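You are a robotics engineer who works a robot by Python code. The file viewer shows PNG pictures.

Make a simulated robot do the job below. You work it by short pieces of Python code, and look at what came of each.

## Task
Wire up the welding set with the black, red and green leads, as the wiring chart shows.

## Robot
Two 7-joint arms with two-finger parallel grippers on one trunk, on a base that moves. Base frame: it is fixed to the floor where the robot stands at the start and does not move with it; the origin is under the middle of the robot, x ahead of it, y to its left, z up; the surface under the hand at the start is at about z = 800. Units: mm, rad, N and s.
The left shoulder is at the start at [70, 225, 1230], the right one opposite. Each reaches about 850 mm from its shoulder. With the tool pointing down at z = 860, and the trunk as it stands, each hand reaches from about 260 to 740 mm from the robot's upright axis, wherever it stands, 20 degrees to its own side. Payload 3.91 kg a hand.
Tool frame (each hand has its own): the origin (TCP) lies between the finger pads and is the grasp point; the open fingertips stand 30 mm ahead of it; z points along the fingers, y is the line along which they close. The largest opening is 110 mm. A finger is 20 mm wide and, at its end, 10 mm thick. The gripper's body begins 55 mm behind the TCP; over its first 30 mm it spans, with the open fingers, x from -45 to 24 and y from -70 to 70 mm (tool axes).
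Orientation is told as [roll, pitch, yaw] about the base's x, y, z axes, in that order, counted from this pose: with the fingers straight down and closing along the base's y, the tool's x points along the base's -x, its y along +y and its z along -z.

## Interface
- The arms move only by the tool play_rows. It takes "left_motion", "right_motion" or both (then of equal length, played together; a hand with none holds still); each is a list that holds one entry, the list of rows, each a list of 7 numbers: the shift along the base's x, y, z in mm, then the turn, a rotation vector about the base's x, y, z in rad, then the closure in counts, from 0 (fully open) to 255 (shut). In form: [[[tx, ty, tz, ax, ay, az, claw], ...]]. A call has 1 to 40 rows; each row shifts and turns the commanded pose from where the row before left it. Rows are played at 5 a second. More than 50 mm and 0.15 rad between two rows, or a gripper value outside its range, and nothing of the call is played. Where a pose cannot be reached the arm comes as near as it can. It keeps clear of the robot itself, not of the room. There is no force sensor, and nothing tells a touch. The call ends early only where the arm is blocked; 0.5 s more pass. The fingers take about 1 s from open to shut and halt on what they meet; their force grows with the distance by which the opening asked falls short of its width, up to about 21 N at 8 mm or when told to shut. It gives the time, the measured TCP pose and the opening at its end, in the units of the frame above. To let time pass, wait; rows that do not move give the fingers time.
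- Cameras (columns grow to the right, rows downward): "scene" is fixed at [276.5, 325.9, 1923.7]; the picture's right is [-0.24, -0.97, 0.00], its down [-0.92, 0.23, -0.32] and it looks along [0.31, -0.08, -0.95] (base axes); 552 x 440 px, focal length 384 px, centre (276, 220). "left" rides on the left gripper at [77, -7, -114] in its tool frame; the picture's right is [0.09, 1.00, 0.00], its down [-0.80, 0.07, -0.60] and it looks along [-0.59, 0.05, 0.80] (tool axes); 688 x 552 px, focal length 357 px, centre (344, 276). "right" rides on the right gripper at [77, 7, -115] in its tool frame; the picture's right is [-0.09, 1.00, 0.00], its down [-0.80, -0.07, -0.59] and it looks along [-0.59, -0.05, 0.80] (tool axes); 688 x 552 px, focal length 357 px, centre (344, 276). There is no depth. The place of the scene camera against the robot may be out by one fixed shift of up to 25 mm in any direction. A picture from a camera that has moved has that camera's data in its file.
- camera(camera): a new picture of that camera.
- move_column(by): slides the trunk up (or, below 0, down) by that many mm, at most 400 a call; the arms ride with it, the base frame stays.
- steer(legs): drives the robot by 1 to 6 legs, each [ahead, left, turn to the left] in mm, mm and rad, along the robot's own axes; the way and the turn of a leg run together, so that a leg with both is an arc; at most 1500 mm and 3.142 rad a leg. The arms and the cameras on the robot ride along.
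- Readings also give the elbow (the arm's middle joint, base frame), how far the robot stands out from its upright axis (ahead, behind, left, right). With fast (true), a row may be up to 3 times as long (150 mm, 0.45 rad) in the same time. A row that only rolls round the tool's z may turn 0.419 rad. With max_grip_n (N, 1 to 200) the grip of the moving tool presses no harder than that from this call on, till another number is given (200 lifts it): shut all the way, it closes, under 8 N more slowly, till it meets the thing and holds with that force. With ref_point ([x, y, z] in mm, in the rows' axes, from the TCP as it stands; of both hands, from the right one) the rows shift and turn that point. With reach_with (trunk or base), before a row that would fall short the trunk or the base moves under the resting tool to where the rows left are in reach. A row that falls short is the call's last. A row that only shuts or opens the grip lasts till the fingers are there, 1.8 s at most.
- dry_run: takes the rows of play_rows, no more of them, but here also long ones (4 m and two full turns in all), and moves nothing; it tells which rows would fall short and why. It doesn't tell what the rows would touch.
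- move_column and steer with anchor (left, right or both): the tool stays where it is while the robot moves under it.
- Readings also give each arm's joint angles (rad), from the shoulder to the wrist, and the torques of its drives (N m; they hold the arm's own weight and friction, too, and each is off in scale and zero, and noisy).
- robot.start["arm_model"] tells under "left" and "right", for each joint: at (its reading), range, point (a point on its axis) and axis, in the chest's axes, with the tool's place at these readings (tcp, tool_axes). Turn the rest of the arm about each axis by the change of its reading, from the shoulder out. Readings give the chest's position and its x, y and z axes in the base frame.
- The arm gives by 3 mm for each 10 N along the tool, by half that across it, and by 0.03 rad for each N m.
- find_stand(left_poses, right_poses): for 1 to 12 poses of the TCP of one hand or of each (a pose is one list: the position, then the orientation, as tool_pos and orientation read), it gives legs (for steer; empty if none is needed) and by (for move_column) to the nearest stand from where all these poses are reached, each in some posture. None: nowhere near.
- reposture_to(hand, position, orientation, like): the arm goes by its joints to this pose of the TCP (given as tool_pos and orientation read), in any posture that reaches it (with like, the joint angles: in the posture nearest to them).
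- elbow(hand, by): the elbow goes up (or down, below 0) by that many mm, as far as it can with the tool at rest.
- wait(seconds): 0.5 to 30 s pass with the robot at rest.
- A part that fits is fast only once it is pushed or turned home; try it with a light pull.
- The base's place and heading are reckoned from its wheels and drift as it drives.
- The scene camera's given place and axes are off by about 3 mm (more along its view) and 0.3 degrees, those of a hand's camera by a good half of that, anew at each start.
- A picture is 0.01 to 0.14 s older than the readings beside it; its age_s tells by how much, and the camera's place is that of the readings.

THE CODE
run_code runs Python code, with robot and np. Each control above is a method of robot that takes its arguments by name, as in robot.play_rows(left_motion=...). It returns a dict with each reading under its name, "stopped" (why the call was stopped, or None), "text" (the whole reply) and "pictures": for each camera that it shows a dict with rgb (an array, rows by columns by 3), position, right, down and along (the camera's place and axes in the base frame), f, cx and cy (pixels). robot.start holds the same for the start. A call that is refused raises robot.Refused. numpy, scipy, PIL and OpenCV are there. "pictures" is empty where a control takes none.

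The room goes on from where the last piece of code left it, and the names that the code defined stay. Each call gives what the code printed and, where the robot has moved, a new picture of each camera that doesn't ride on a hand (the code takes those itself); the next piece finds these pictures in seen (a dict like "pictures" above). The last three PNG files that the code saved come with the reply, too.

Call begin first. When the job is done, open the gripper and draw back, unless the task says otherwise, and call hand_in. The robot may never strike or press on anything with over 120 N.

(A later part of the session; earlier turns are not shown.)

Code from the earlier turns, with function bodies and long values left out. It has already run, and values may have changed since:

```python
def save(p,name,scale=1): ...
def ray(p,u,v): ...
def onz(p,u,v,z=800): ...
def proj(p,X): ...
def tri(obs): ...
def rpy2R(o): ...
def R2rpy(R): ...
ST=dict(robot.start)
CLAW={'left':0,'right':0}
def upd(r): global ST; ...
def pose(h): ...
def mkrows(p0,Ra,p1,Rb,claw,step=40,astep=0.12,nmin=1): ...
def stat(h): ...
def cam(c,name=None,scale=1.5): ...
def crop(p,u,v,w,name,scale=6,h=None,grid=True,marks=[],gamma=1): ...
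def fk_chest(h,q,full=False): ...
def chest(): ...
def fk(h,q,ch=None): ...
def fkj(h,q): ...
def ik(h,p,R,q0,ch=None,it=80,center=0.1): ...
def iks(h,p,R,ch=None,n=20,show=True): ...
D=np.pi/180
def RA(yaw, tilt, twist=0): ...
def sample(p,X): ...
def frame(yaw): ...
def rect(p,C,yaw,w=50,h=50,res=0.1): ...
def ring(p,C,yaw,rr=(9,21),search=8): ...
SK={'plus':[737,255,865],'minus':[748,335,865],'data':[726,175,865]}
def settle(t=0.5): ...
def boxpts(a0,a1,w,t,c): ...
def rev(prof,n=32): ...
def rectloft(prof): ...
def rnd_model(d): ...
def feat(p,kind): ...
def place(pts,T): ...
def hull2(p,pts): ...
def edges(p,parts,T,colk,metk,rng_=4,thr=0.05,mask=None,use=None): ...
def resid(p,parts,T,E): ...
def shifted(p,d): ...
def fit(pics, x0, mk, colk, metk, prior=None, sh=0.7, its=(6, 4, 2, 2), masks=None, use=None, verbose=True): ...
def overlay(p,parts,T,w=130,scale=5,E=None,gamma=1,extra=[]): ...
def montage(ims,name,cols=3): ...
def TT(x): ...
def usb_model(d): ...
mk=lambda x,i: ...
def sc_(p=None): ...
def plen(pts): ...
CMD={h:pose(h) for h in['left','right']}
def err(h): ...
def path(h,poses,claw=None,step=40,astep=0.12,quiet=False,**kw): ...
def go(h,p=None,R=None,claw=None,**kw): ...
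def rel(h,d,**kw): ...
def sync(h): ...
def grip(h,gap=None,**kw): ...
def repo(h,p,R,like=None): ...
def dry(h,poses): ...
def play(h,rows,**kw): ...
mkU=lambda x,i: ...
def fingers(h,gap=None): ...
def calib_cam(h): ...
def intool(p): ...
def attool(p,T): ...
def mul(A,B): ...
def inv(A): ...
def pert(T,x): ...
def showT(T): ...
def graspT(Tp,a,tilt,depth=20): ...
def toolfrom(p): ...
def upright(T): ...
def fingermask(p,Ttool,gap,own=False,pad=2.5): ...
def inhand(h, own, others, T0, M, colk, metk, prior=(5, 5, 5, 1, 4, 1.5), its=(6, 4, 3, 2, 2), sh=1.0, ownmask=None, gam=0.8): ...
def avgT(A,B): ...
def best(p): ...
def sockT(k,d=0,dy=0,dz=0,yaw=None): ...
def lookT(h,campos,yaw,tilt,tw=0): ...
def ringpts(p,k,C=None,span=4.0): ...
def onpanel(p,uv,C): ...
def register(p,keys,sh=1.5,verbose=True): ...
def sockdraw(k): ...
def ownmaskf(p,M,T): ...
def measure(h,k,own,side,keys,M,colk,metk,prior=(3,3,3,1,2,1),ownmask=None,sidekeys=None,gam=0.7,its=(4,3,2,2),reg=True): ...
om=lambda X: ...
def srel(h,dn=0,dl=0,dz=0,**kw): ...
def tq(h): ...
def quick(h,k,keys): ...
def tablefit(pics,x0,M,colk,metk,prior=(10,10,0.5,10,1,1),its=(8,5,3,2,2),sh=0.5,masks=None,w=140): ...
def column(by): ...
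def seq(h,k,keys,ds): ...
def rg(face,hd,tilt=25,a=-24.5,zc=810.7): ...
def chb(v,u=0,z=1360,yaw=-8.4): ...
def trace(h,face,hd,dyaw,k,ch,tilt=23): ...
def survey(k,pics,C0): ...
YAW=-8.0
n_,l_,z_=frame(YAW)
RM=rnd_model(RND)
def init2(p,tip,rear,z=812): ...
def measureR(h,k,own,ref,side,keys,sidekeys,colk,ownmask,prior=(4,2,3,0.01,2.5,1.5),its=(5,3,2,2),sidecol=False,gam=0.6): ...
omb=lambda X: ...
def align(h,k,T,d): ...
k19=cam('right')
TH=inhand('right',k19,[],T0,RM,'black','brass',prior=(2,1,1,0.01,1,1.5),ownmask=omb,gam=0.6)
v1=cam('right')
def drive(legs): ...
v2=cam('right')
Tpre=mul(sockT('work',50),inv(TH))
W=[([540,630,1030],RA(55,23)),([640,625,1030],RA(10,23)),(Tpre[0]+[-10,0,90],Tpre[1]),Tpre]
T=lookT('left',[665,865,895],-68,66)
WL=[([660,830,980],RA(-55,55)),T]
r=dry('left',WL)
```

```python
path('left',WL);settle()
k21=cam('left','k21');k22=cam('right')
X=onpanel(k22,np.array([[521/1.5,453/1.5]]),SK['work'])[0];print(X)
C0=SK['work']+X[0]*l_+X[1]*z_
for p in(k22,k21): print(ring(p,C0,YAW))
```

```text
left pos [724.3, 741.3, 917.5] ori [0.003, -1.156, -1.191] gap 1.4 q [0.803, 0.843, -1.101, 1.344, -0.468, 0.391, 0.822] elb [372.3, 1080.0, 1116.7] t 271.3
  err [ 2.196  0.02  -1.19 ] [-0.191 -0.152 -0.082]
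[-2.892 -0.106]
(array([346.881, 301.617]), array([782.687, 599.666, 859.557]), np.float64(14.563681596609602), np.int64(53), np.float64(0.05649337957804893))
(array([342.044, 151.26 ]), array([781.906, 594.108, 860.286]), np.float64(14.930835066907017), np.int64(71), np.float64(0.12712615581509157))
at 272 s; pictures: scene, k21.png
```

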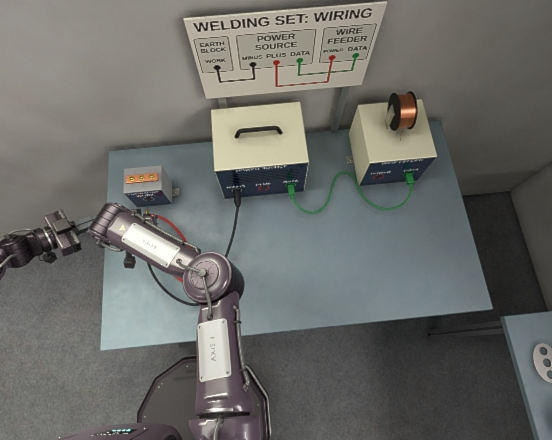

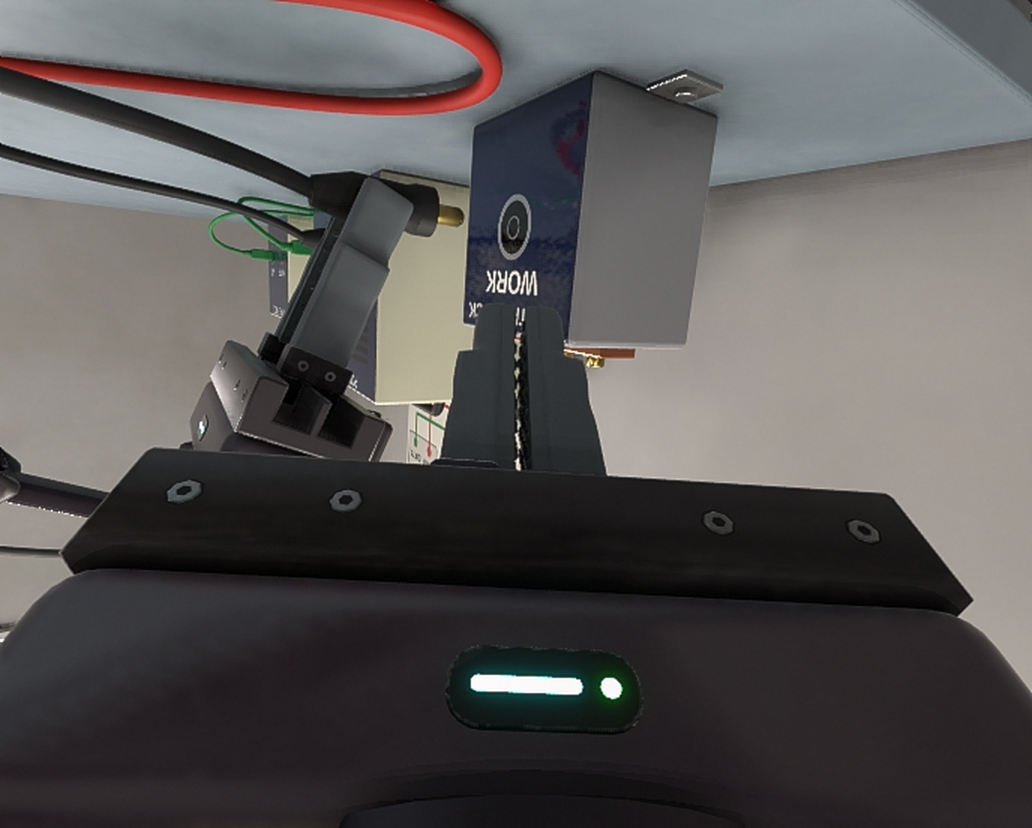

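```python
SK['work'],_=tri([(k22,346.88,301.62),(k21,342.04,151.26)]);print(SK['work'],_)
T,Tt=measureR('right','work',k22,k22,k21,['work'],['work'],'black',lambda X:(X[:,1]<196),sidecol=True,its=(6,4,2,2))
```

```text
[779.301 600.344 861.131] [array([-0. , -0.1]), array([0.1, 0.1])]
  reg right [-3.085  0.6    1.375] {'work': 60} med 0.04
  reg left [-0.011  0.155  0.108] {'work': 89} med 0.09
  dx [-0.462 -0.532  0.695 -0.    -1.259 -0.365] [[0, 31, 0], [33, 58, 25]]
   model face [-47.032   4.485  -0.866] tip [-31.032   4.469  -0.875] yaw -0.1 pitch(down+) 0.0
   fit face [-47.494   3.957  -0.169] tip [-31.498   3.84    0.174] yaw -0.4 pitch(down+) -1.2
at 272 s; pictures: m.png
```

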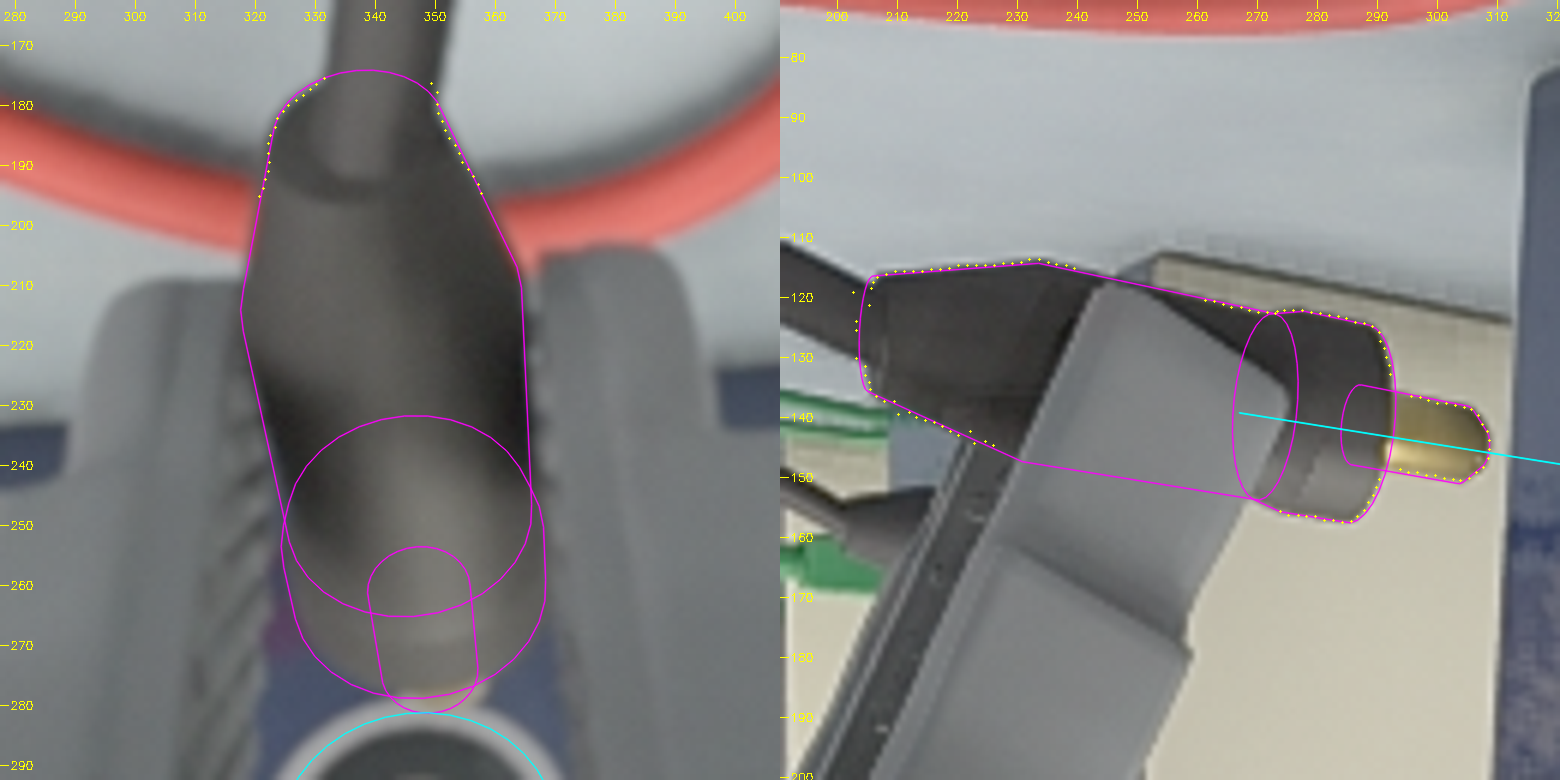

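```python
T=pert(T,[0,0.5,0,0,0,0.35]);TH=mul(inv(Tt),T)
align('right','work',T,23)
k23=cam('left');k24=cam('right')
T,Tt=measureR('right','work',k24,k19,k23,['work'],['work'],'black',omb,sidecol=True,its=(3,2,2),prior=(2,1,2,.01,1,0.7))
```

```text
reg right [-1.377 -0.007  0.899] {'work': 40} med 0.06
  reg left [0.054 0.154 0.102] {'work': 86} med 0.10
  dx [-1.92   0.298  0.824  0.    -0.268 -0.415] [[39, 20, 9], [24, 52, 22]]
   model face [-22.581  -0.83   -0.452] tip [-6.581 -0.806 -0.426] yaw 0.1 pitch(down+) -0.1
   fit face [-24.503  -0.53    0.367] tip [-8.504 -0.622  0.469] yaw -0.3 pitch(down+) -0.4
at 275 s; pictures: scene, m.png
```

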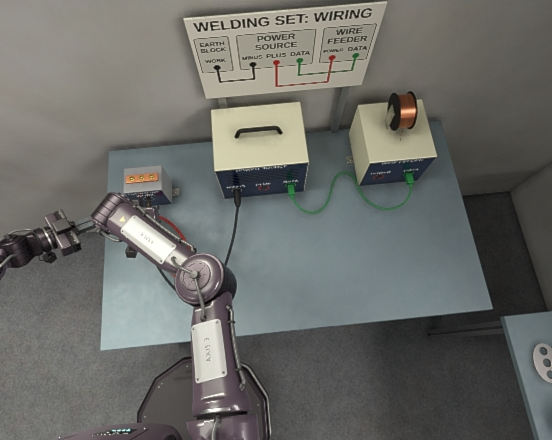

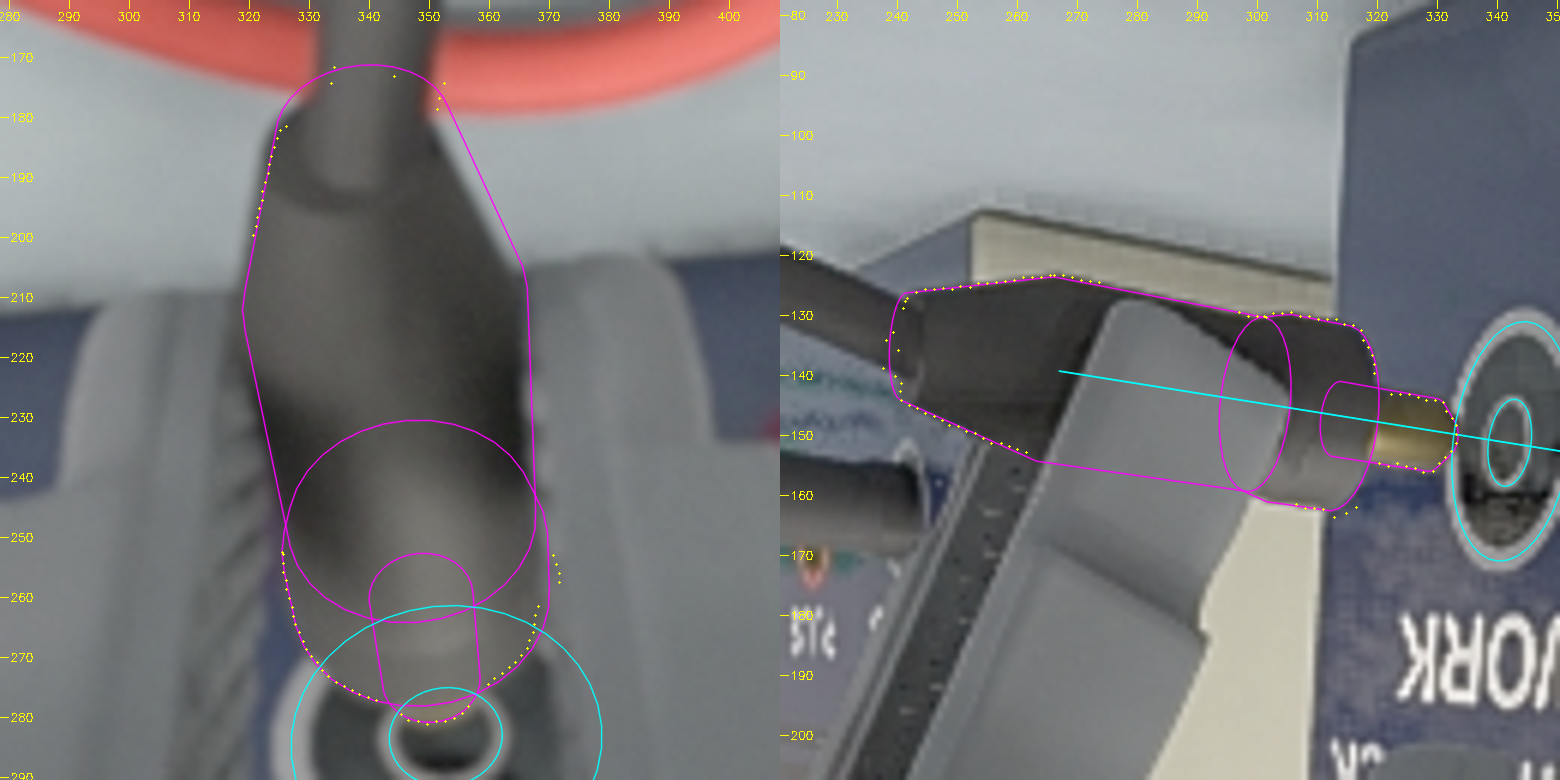

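```python
srel('right',5,0.7,-0.3,step=2);settle()
keys=['work']
p,q=quick('right','work',keys);print(q)
p,q=seq('right','work',keys,(4,4))
k25=cam('left')
T,Tt=measureR('right','work',p,k19,k25,keys,keys,'black',omb,sidecol=True,its=(4,3,2,2),prior=(3,1,2,.01,1,0.7))
```

```text
[-17.655   0.44   -1.086]
4 face [-13.198   0.045  -1.771] err [-0.448  0.443  0.056] [19.45 -1.42  5.68  0.01  0.44 -0.33  0.05]
4 face [-9.16  -0.537 -1.063] err [-0.209  1.2    1.256] [20.09 -1.45  5.63 -0.34  0.91 -0.36  0.02]
  reg right [-1.789  0.25  -0.046] {'work': 38} med 0.07
  reg left [-0.005  0.033  0.038] {'work': 71} med 0.08
  dx [-0.61   0.353  0.528 -0.     1.012  0.329] [[40, 38, 7], [18, 45, 14]]
   model face [-9.16  -0.537 -1.063] tip [ 6.84  -0.518 -1.024] yaw 0.1 pitch(down+) -0.1
   fit face [-9.771 -0.181 -0.539] tip [ 6.227 -0.072 -0.783] yaw 0.4 pitch(down+) 0.9
at 279 s; pictures: scene, m.png
```

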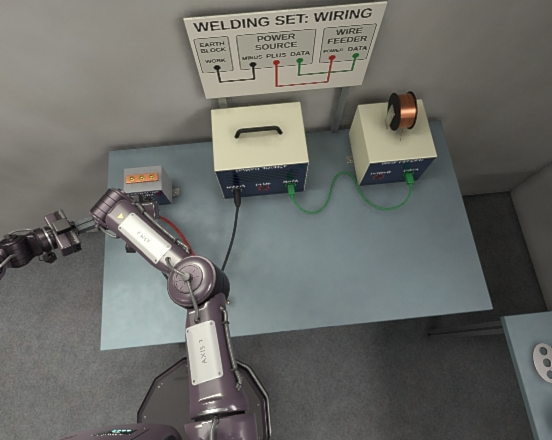

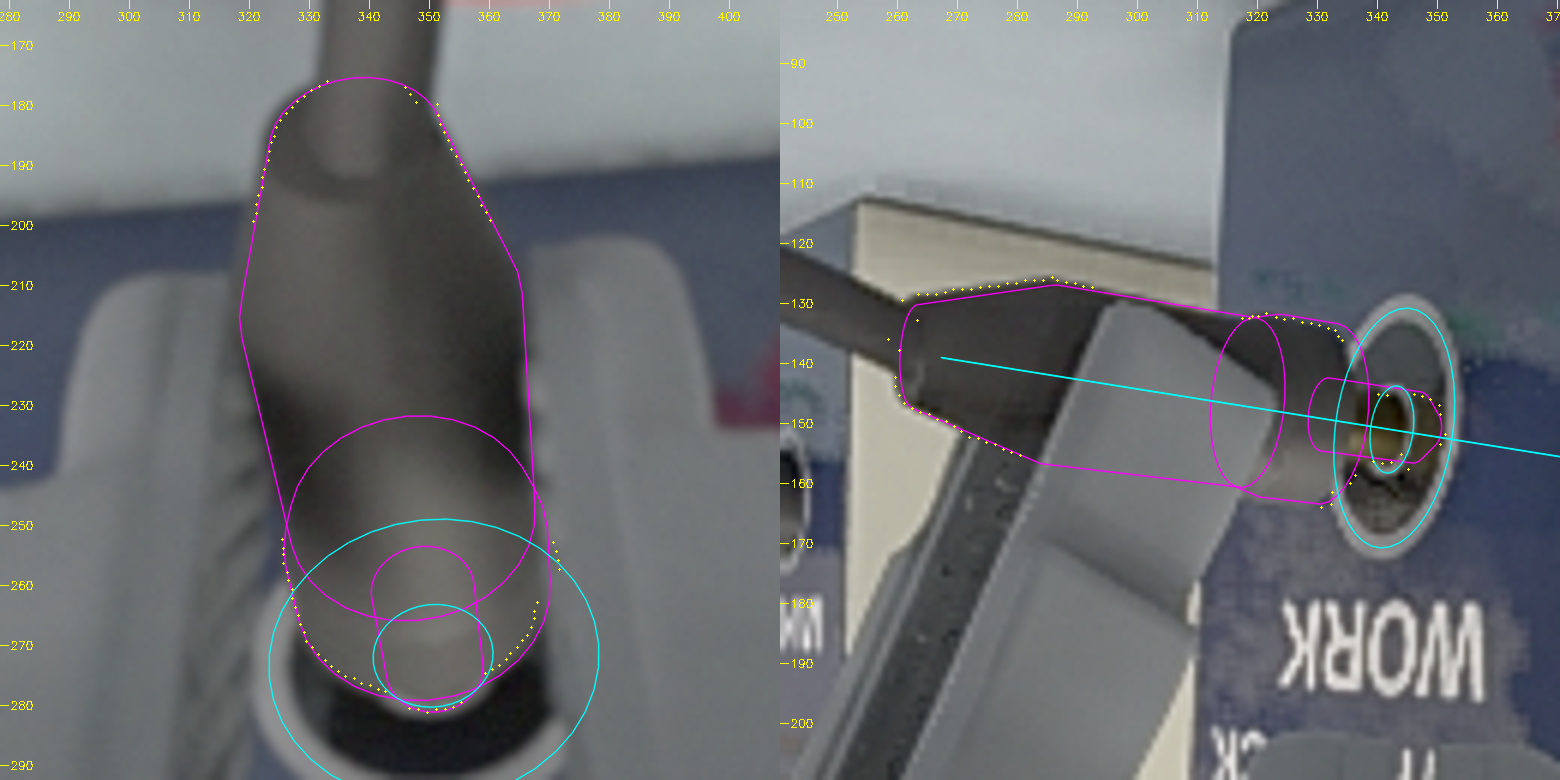

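```python
p,q=seq('right','work',keys,(4,4,2,2,2,2))
k25=cam('left')
T,Tt=measureR('right','work',p,k19,k25,keys,keys,'black',omb,sidecol=True,its=(4,3,2,2),prior=(3,1,2,.01,1,0.7))
```

```text
4 face [-5.982 -0.556 -1.206] err [-0.671  0.157  1.556] [20.27 -1.23  5.22 -0.96  1.18 -0.69  0.04]
4 face [-4.266 -0.433 -0.743] err [-2.532 -0.186  2.156] [20.65 -1.35  5.24 -1.39  1.66 -0.83  0.  ]
2 face [-2.552 -0.513 -1.245] err [-3.212  1.292  0.456] [21.6  -0.4   4.95 -2.41  2.17 -1.22 -0.01]
2 face [-2.418 -0.432 -0.868] err [-5.393  0.67   1.456] [22.64 -0.41  4.96 -2.92  2.98 -1.51 -0.06]
2 face [-0.677 -0.285 -1.537] err [-4.673  1.549  0.456] [23.35 -0.64  5.   -2.74  3.66 -1.57 -0.08]
2 face [ 3.066 -0.268 -1.508] err [-4.254  0.927  1.356] [22.49 -0.64  4.85 -2.2   2.84 -1.24 -0.04]
  reg right [-0.547  0.177 -0.249] {'work': 26} med 0.04
  reg left [-0.312  0.354 -0.661] {'work': 63} med 0.08
  dx [-0.897  0.177  0.029  0.     1.982  0.096] [[38, 38, 6], [22, 43, 1]]
   model face [ 3.066 -0.268 -1.508] tip [19.066 -0.299 -1.632] yaw -0.1 pitch(down+) 0.4
   fit face [ 2.17  -0.089 -1.474] tip [18.155 -0.098 -2.151] yaw -0.0 pitch(down+) 2.4
at 286 s; pictures: scene, m.png
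```

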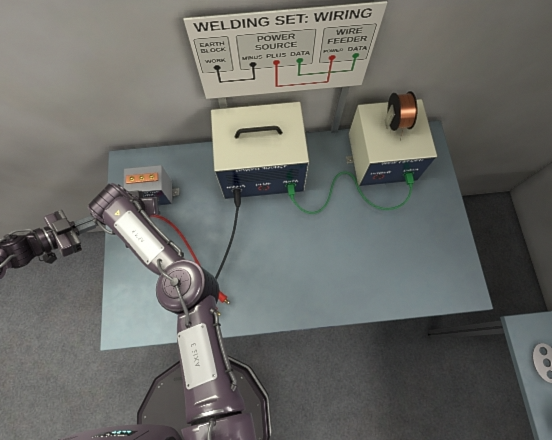

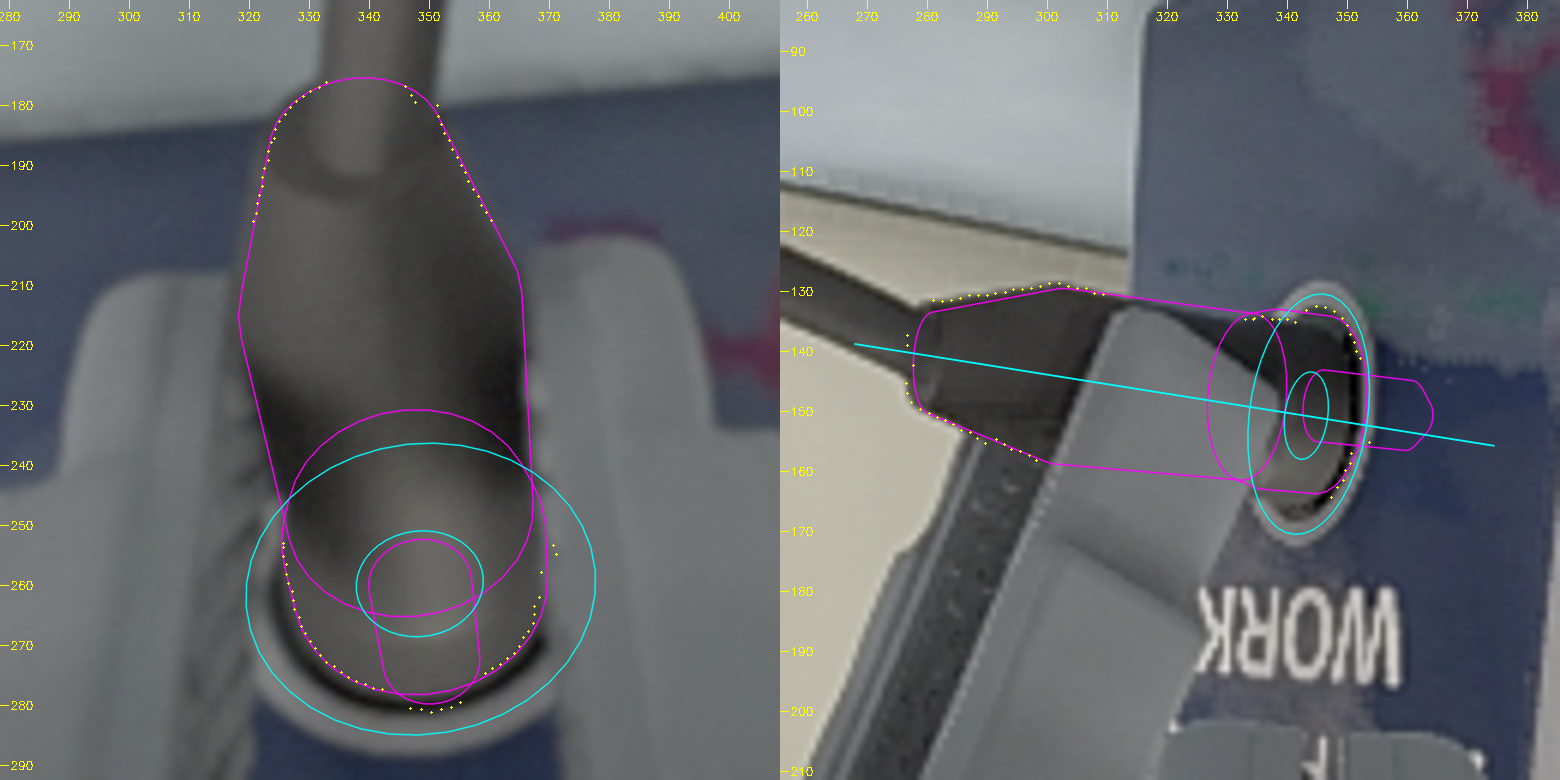

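```python
def ringv(p,k):
    po=register(p,[k],verbose=False);return proj(po,SK[k])
def seq(h,k,keys,ds):
    for d in ds:
        n,l,z=frame(YAW);play(h,mkrows(np.zeros(3),np.eye(3),d*n,np.eye(3),CLAW[h],2));settle()
        p,q=quick(h,k,keys);print(d,'face',q,'px',proj(register(p,keys,verbose=False),SK[k]),'err',err(h)[0],tq(h))
    return p,q
p,q=seq('right','work',keys,(2,1.5,-5,-2,-1.5,5,-3))
```

```text
2 face [ 2.631 -0.204 -1.191] px [348.269 259.528] err [-6.034  1.105  1.356] [23.41  0.15  4.33 -3.29  3.3  -1.67 -0.07]
1.5 face [ 3.438 -0.246 -1.714] px [348.242 259.488] err [-7.32   1.414  1.356] [24.36 -0.72  4.46 -3.46  4.25 -1.83 -0.13]
-5 face [ 3.137 -0.156 -1.563] px [348.119 259.633] err [-2.568  0.718  1.056] [20.77 -0.68  4.79 -1.09  1.72 -0.88 -0.01]
-2 face [ 3.372 -0.192 -1.696] px [348.18  259.601] err [-0.688  0.44   0.956] [20.11 -1.64  4.76 -0.38  1.1  -0.5   0.04]
-1.5 face [ 2.66  -0.174 -1.347] px [348.261 259.856] err [ 1.398 -0.669  0.956] [18.54 -1.04  4.32  0.05 -0.27 -0.16  0.09]
5 face [ 2.957 -0.178 -1.495] px [348.233 259.724] err [-3.354  0.027  1.256] [21.14 -0.38  4.4  -2.35  1.75 -1.17  0.02]
-3 face [ 3.002 -0.219 -1.534] px [348.328 259.759] err [-0.383 -0.391  1.156] [20.07 -0.21  4.36 -1.21  0.66 -0.77  0.08]
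at 294 s; pictures: scene
```

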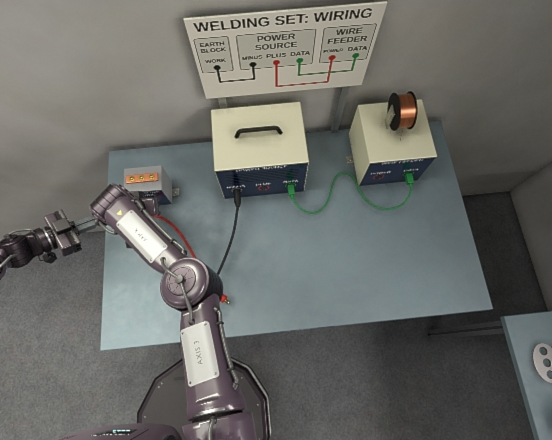

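```python
grip('right',40)
go('right',CMD['right'][0]-70*CMD['right'][1][:,2],step=15);settle()
k26=cam('left');crop(k26,320,145,140,'c',6,h=100,gamma=0.6)
path('left',[([660,830,990],RA(-55,50)),([580,880,1040],RA(-35,35))])
path('right',[([620,560,1030],RA(10,20)),([520,330,1060],RA(50,15))]);settle()
sc3=sc_();save(sc3,'sc.png',2)
```

```text
right gap 40.0
right pos [719.9, 607.9, 948.9] ori [-0.007, -0.394, -0.139] gap 40.0 q [1.545, 0.028, -1.744, 0.991, -1.189, -0.258, 2.522] elb [420.8, 418.0, 1244.6] t 297.2
  err [-0.132 -0.038  0.102] [-0.368  0.014  0.119]
crop c origin 250 95 scale 6
left pos [579.9, 880.0, 1038.7] ori [0.007, -0.616, -0.61] gap 1.4 q [0.881, 1.494, -0.852, 2.26, -1.026, -0.183, 1.789] elb [265.3, 1183.8, 1244.3] t 299.8
  err [-0.1  0.  -1.3] [ 0.1   -0.429  0.28 ]
right pos [519.2, 330.0, 1060.1] ori [-0.003, -0.267, 0.874] gap 40.0 q [1.941, 1.183, -1.833, 1.876, -1.347, 0.237, 1.278] elb [206.9, 162.3, 1301.4] t 303.1
  err [-0.8 -0.   0.1] [ 0.122 -0.319  0.032]
at 304 s; pictures: scene, c.png, sc.png
```

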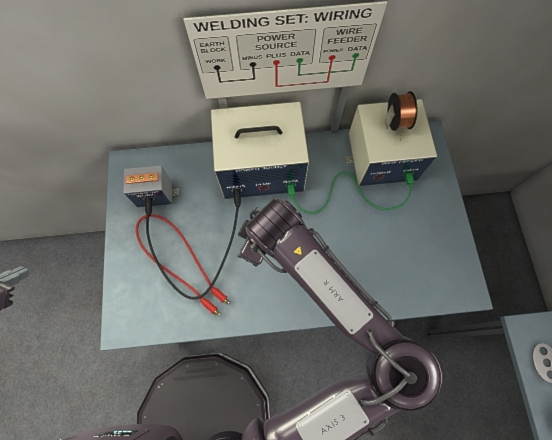

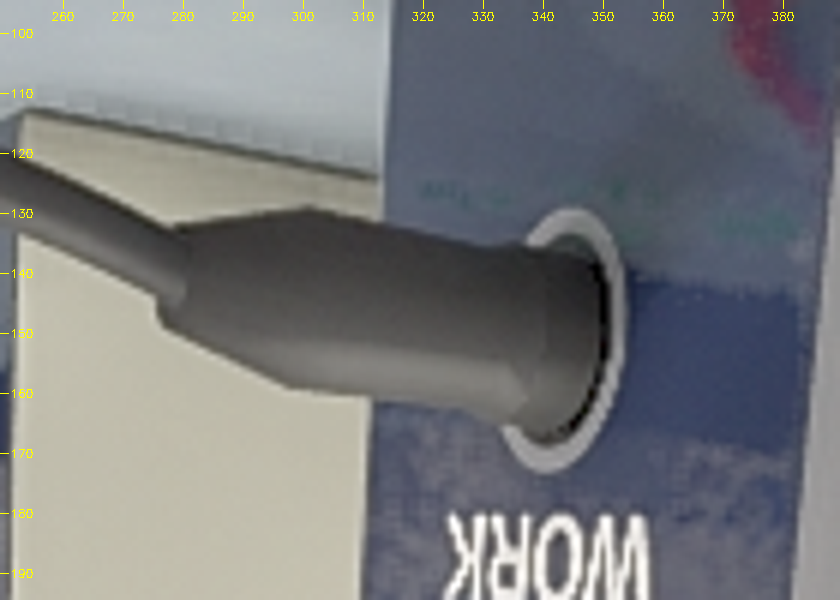

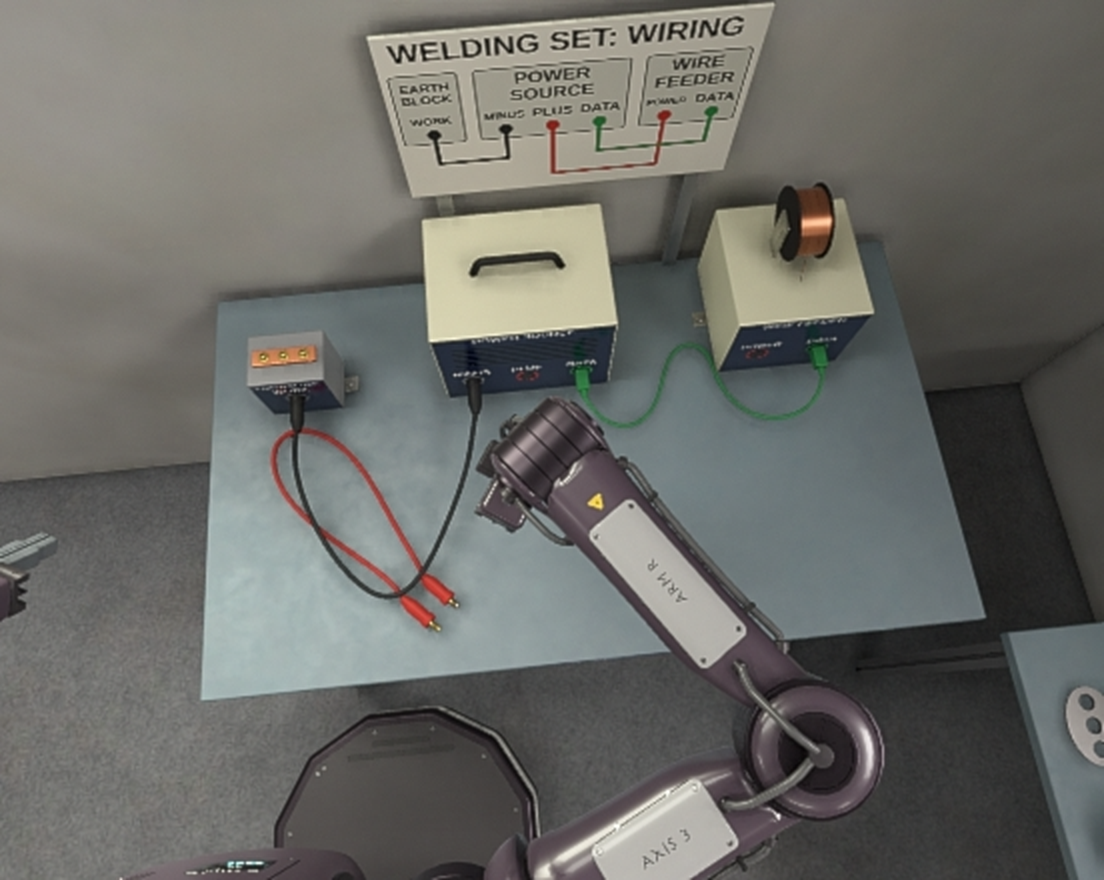

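```python
drive([[0,-280,0]])
print('R1 right B');iks('right',[470,460,834],RA(37,0),n=10)
print('lay');iks('right',[600,90,834],RA(95,0),n=10)
print('R2 left');iks('left',[448,490,834],RA(-143,0),n=10)
print('lay');iks('left',[490,150,834],RA(-80,10),n=10)
stat('left');stat('right')
```

```text
None [41.8, 407.4, -0.142]
R1 right B
  q [ 0.33 -0.25 -0.92  1.31  0.68 -1.75 -0.53] margin 0.15 elbow [198. 247. 991.]
lay
  q [ 0.6   0.03  0.16  1.03 -0.86 -1.66 -1.1 ] margin 0.35 elbow [ 263.  133. 1022.]
  q [ 0.52  0.01 -0.03  1.16  0.21 -1.67 -1.99] margin 0.33 elbow [ 246.  147. 1007.]
  q [ 1.43  0.42 -1.95  0.92 -1.14  0.15  0.33] margin 0.32 elbow [ 343.   30. 1212.]
  q [ 1.58 -0.33  2.3   1.01  0.92  0.37  2.1 ] margin 0.08 elbow [ 380.  212. 1247.]
R2 left
  q [ 1.41  0.66 -1.93  1.87 -1.16 -0.26  0.4 ] margin 0.31 elbow [ 412.  750. 1212.]
lay
  q [ 1.07 -0.37 -1.29  0.6  -1.21 -0.56  1.05] margin 0.03 elbow [ 368.  459. 1133.]
left pos [541.0, 605.3, 1038.5] ori [0.005, -0.615, -0.613] gap 1.4 q [0.96, 1.497, -0.949, 2.253, -1.005, -0.182, 1.778] elb [225.5, 909.9, 1250.6] t 306.6
right pos [480.2, 55.3, 1059.7] ori [-0.003, -0.269, 0.874] gap 40.0 q [1.941, 1.183, -1.833, 1.876, -1.347, 0.237, 1.278] elb [166.3, -113.0, 1300.0] t 306.6
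at 307 s; pictures: scene
```

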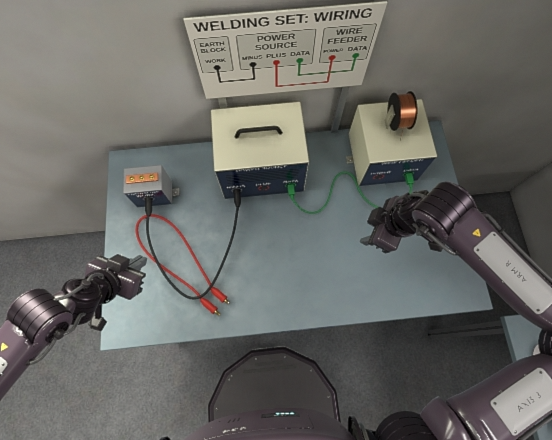

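```python
print('R1');iks('right',[460,452,834],RA(37,20),n=10)
print('lay');iks('right',[600,90,834],RA(95,20),n=10)
print('R2');iks('left',*rg([427,474],-143,23),n=10)
print('lay');iks('left',[490,180,834],RA(-80,23),n=10)
W=[([440,300,980],RA(45,20)),([450,445,900],RA(37,20))]
r=dry('right',W+[([460,452,834],None),([520,300,850],RA(70,20)),([600,90,850],RA(95,20))])
if 'every row' in r['text']:
    path('right',W,claw=190);settle();r1=cam('right','r1')
```

```text
R1
  q [ 0.29  0.01 -0.77  1.58 -0.99 -1.32  1.01] margin 0.41 elbow [184. 170. 975.]
  q [ 0.08 -0.06 -0.76  1.67 -0.14 -1.42  0.12] margin 0.35 elbow [124. 197. 962.]
  q [ 0.86  0.16 -1.36  1.54 -1.17 -0.84  1.79] margin 0.30 elbow [ 305.  112. 1066.]
  q [ 0.03 -0.14 -0.82  1.65  0.51 -1.4  -0.5 ] margin 0.26 elbow [113. 225. 964.]
lay
  q [ 1.38  0.44 -1.91  0.73 -1.1   0.53  0.15] margin 0.37 elbow [ 336.   23. 1198.]
  q [ 0.71 -0.05  0.58  0.87 -0.82 -1.74 -1.37] margin 0.27 elbow [ 288.  148. 1041.]
  q [ 0.63 -0.1   0.35  1.01  0.2  -1.75 -2.22] margin 0.26 elbow [ 276.  167. 1028.]
  q [ 1.45 -0.    2.37  0.6   1.26  0.35  2.22] margin 0.19 elbow [ 374.  117. 1208.]
  q [ 1.01 -0.1   0.54  0.46  1.39 -1.38  2.92] margin 0.08 elbow [ 346.  156. 1114.]
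R2
  q [ 1.47  0.72 -2.04  1.68 -0.98  0.26  0.17] margin 0.49 elbow [ 405.  766. 1227.]
lay
  q [ 0.86 -0.03 -1.16  1.11 -1.08 -0.64  0.97] margin 0.37 elbow [ 372.  558. 1070.]
  q [ 0.24 -0.36 -0.46  1.28 -0.3  -1.35 -0.44] margin 0.04 elbow [213. 494. 994.]
every row is in reach
right pos [448.9, 446.6, 900.8] ori [0.003, -0.344, 0.645] gap 28.0 q [1.506, 0.122, -1.869, 1.78, -1.038, -0.384, 2.37] elb [378.6, 113.6, 1234.1] t 309.5
  err [-1.1  1.6  0.8] [-0.045  0.329  0.014]
at 310 s; pictures: scene, r1.png
```

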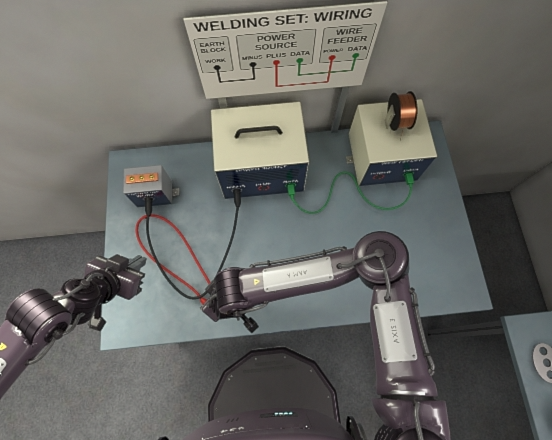

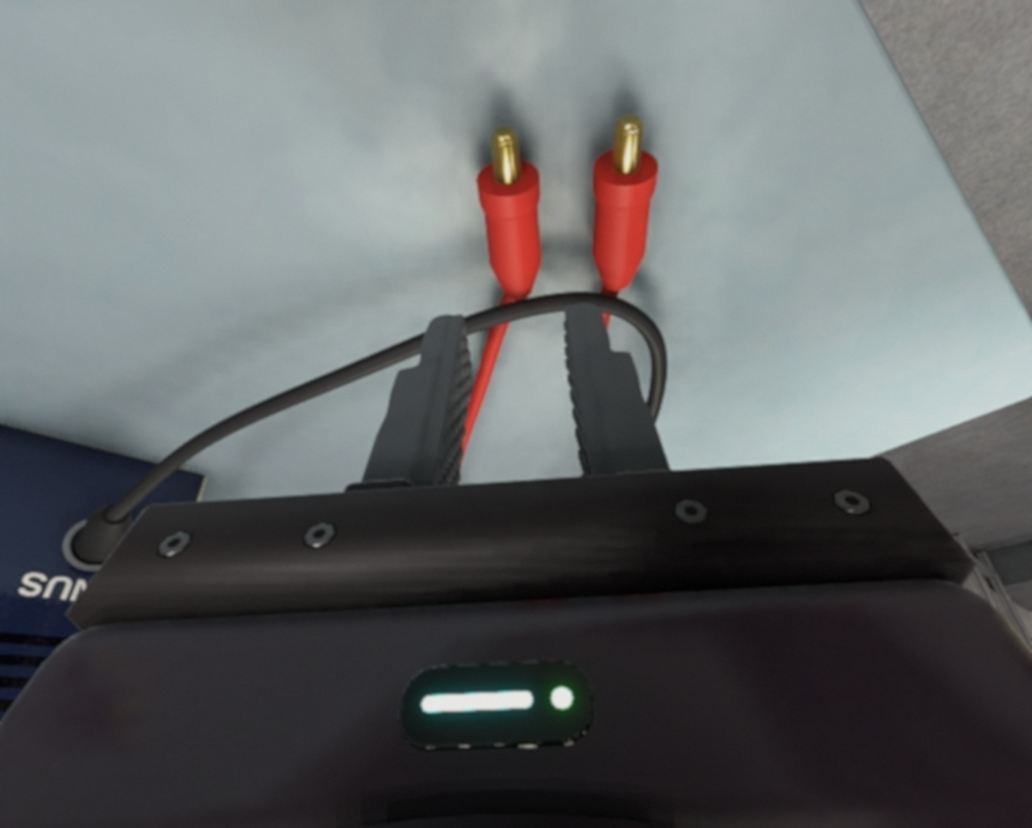

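```python
x0=init2(r1,(504/1.5,134/1.5),(516/1.5,290/1.5),811.5)
xr1=tablefit([r1],x0,RM,'red','brass',prior=(10,10,0.3,10,0.3,0.01),sh=0.01,its=(8,6,4,2,2))
x0=init2(r1,(628/1.5,122/1.5),(614/1.5,284/1.5),811.5)
xr2=tablefit([r1],x0,RM,'red','brass',prior=(10,10,0.3,10,0.3,0.01),sh=0.01,its=(8,6,4,2,2))
print(toolfrom(r1)[0]-CMD['right'][0])
a_=np.array([np.cos(xr1[3]*D),np.sin(xr1[3]*D),0])
GB=rg(xr1[:3]-24*a_,xr1[3]+180,20,a=0);print(GB[0])
path('right',[(GB[0]+[0,0,25],GB[1])],step=15);settle();r2=cam('right')
go('right',*GB,step=8);settle();r3=cam('right')
montage([crop(p,344,220,200,None,3,gamma=0.8) for p in(r2,r3)],'m2')
```

```text
len 66.8517420807545
  pic 136 n 175 med|r| 0.48 shift [0. 0. 0.]
[ 447.2    444.409  811.313 -143.61    -0.022   -0.   ]
len 68.07433497609135
  pic 136 n 184 med|r| 0.30 shift [ 0. -0.  0.]
[ 423.257  476.58   811.297 -142.445   -0.048   -0.   ]
[ 0.882  1.389 -1.12 ]
[459.808 453.7   833.611]
right pos [459.9, 453.3, 858.4] ori [-0.002, -0.351, 0.638] gap 28.0 q [1.426, 0.077, -1.922, 1.662, -0.955, -0.422, 2.288] elb [375.9, 128.0, 1208.8] t 311.1
  err [ 0.092 -0.4   -0.211] [-0.021 -0.153  0.126]
right pos [460.0, 453.6, 832.9] ori [-0.002, -0.351, 0.638] gap 28.0 q [1.375, 0.066, -1.958, 1.607, -0.897, -0.445, 2.238] elb [370.8, 132.2, 1193.9] t 312.8
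  err [ 0.192 -0.1   -0.711] [-0.021 -0.153  0.126]
crop None origin 244 120 scale 3
crop None origin 244 120 scale 3
at 313 s; pictures: scene, m.png, m2.png
```

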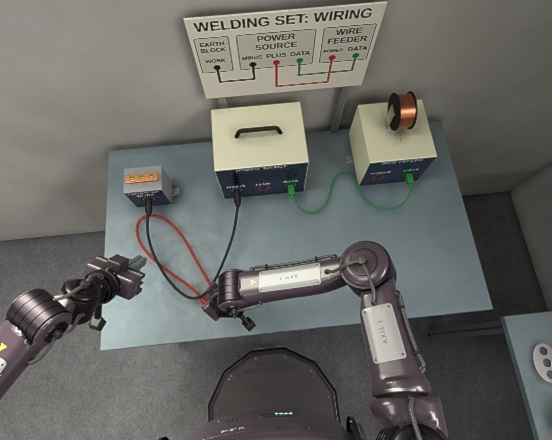

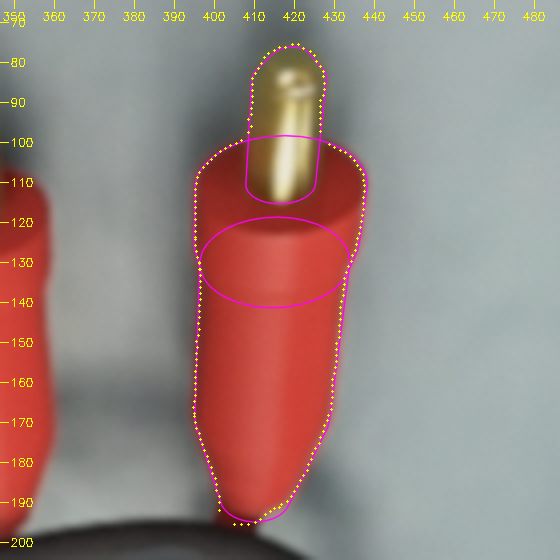

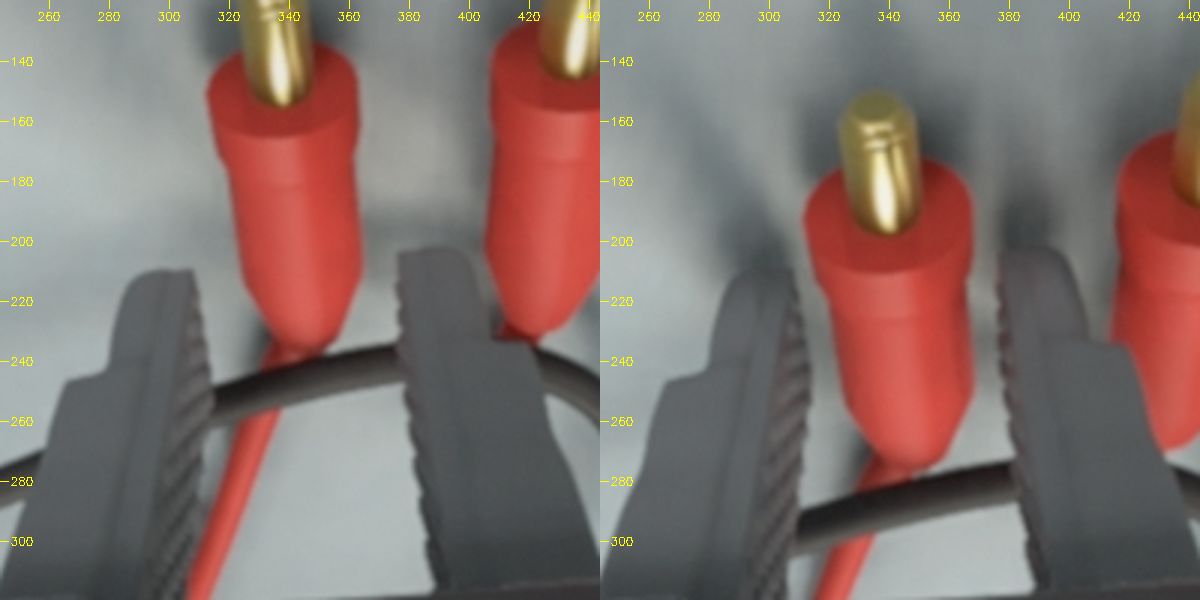

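```python
grip('right',None)
W=[([450,446,840],None),([435,400,840],RA(55,20)),([440,340,840],RA(75,20))]
r=dry('right',W+[([460,270,840],RA(85,20))]);path('right',W,step=15,astep=0.08);settle()
sc4=sc_();crop(sc4,220,270,200,'c',5,h=160)
```

```text
right gap 20.2
every row is in reach
right pos [440.1, 341.2, 838.6] ori [0.001, -0.355, 1.311] gap 20.2 q [1.555, 0.445, -2.157, 1.841, -0.642, -0.12, 1.417] elb [343.1, 24.1, 1243.9] t 317.2
  err [ 0.1  1.2 -1.4] [ 0.342 -0.036  0.135]
crop c origin 120 190 scale 5
at 318 s; pictures: scene, c.png
```

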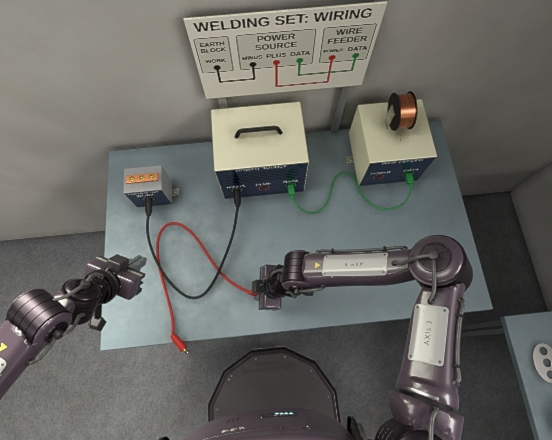

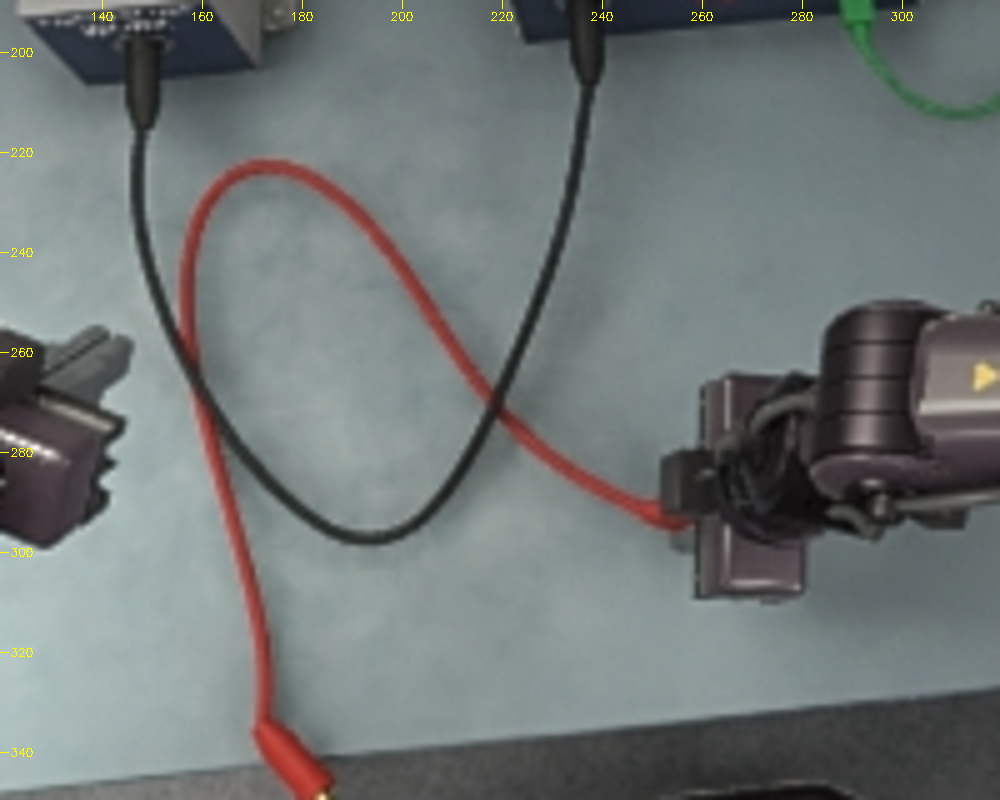

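```python
settle(1.0);sc5=sc_();crop(sc5,180,340,60,'c',12)
A=onz(sc5,187,353,811);B=onz(sc5,172.5,335,811);print(A,B,np.arctan2(*(A-B)[[1,0]])/D)
hd=np.arctan2(*(A-B)[[1,0]])/D
Cn=B+(A-B)/np.linalg.norm(A-B)*25
iks('left',Cn+[10,10,90],RA(hd,10),n=10)
W=[([480,620,1000],RA(-70,15)),(Cn+[25,20,110],RA(hd,5))]
r=dry('left',W+[(Cn+[5,5,25],RA(hd,10))])
```

```text
crop c origin 150 310 scale 12
[337.432 571.139 811.   ] [392.958 601.586 811.   ] -151.26248906908606
  q [-0.96  2.26  0.4   2.26 -0.78  0.08  0.19] margin 0.19 elbow [ 350.  817. 1359.]
  q [ 1.46  1.21 -1.84  2.22 -1.28 -0.08  0.05] margin 0.18 elbow [ 308.  871. 1242.]
every row is in reach
at 319 s; pictures: scene, c.png
```

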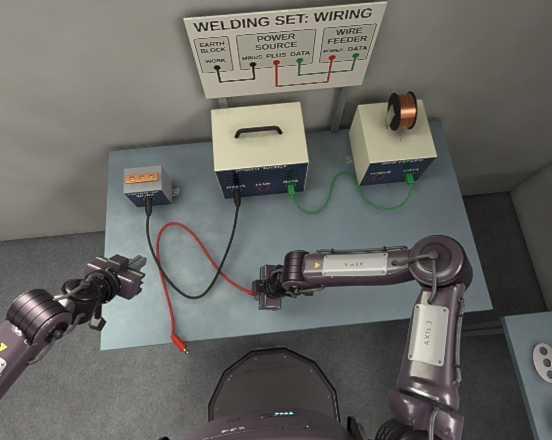

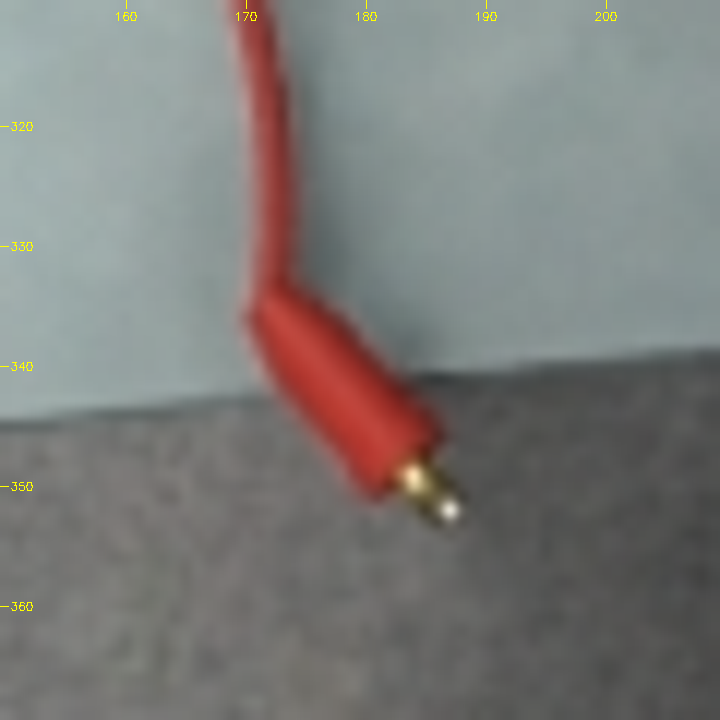

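```python
path('left',W,claw=130);settle();l1=cam('left','l1')
go('left',Cn+[10,10,70],RA(hd-25,5),step=20);settle();l2=cam('left','l2')
```

```text
left pos [393.9, 609.7, 920.3] ori [-0.002, -0.088, -2.639] gap 53.6 q [1.361, 1.237, -1.653, 2.258, -1.388, -0.145, 0.077] elb [296.2, 874.6, 1236.6] t 323.2
  err [-2.137  0.134 -0.7  ] [0.08  0.092 0.049]
left pos [380.4, 601.1, 882.3] ori [0.005, -0.09, -3.077] gap 53.6 q [1.278, 1.159, -1.716, 2.217, -1.33, -0.257, -0.337] elb [313.9, 863.5, 1219.9] t 325.5
  err [-0.637  1.534  1.3  ] [-0.295  0.138 -0.011]
at 326 s; pictures: scene, l1.png, l2.png
```

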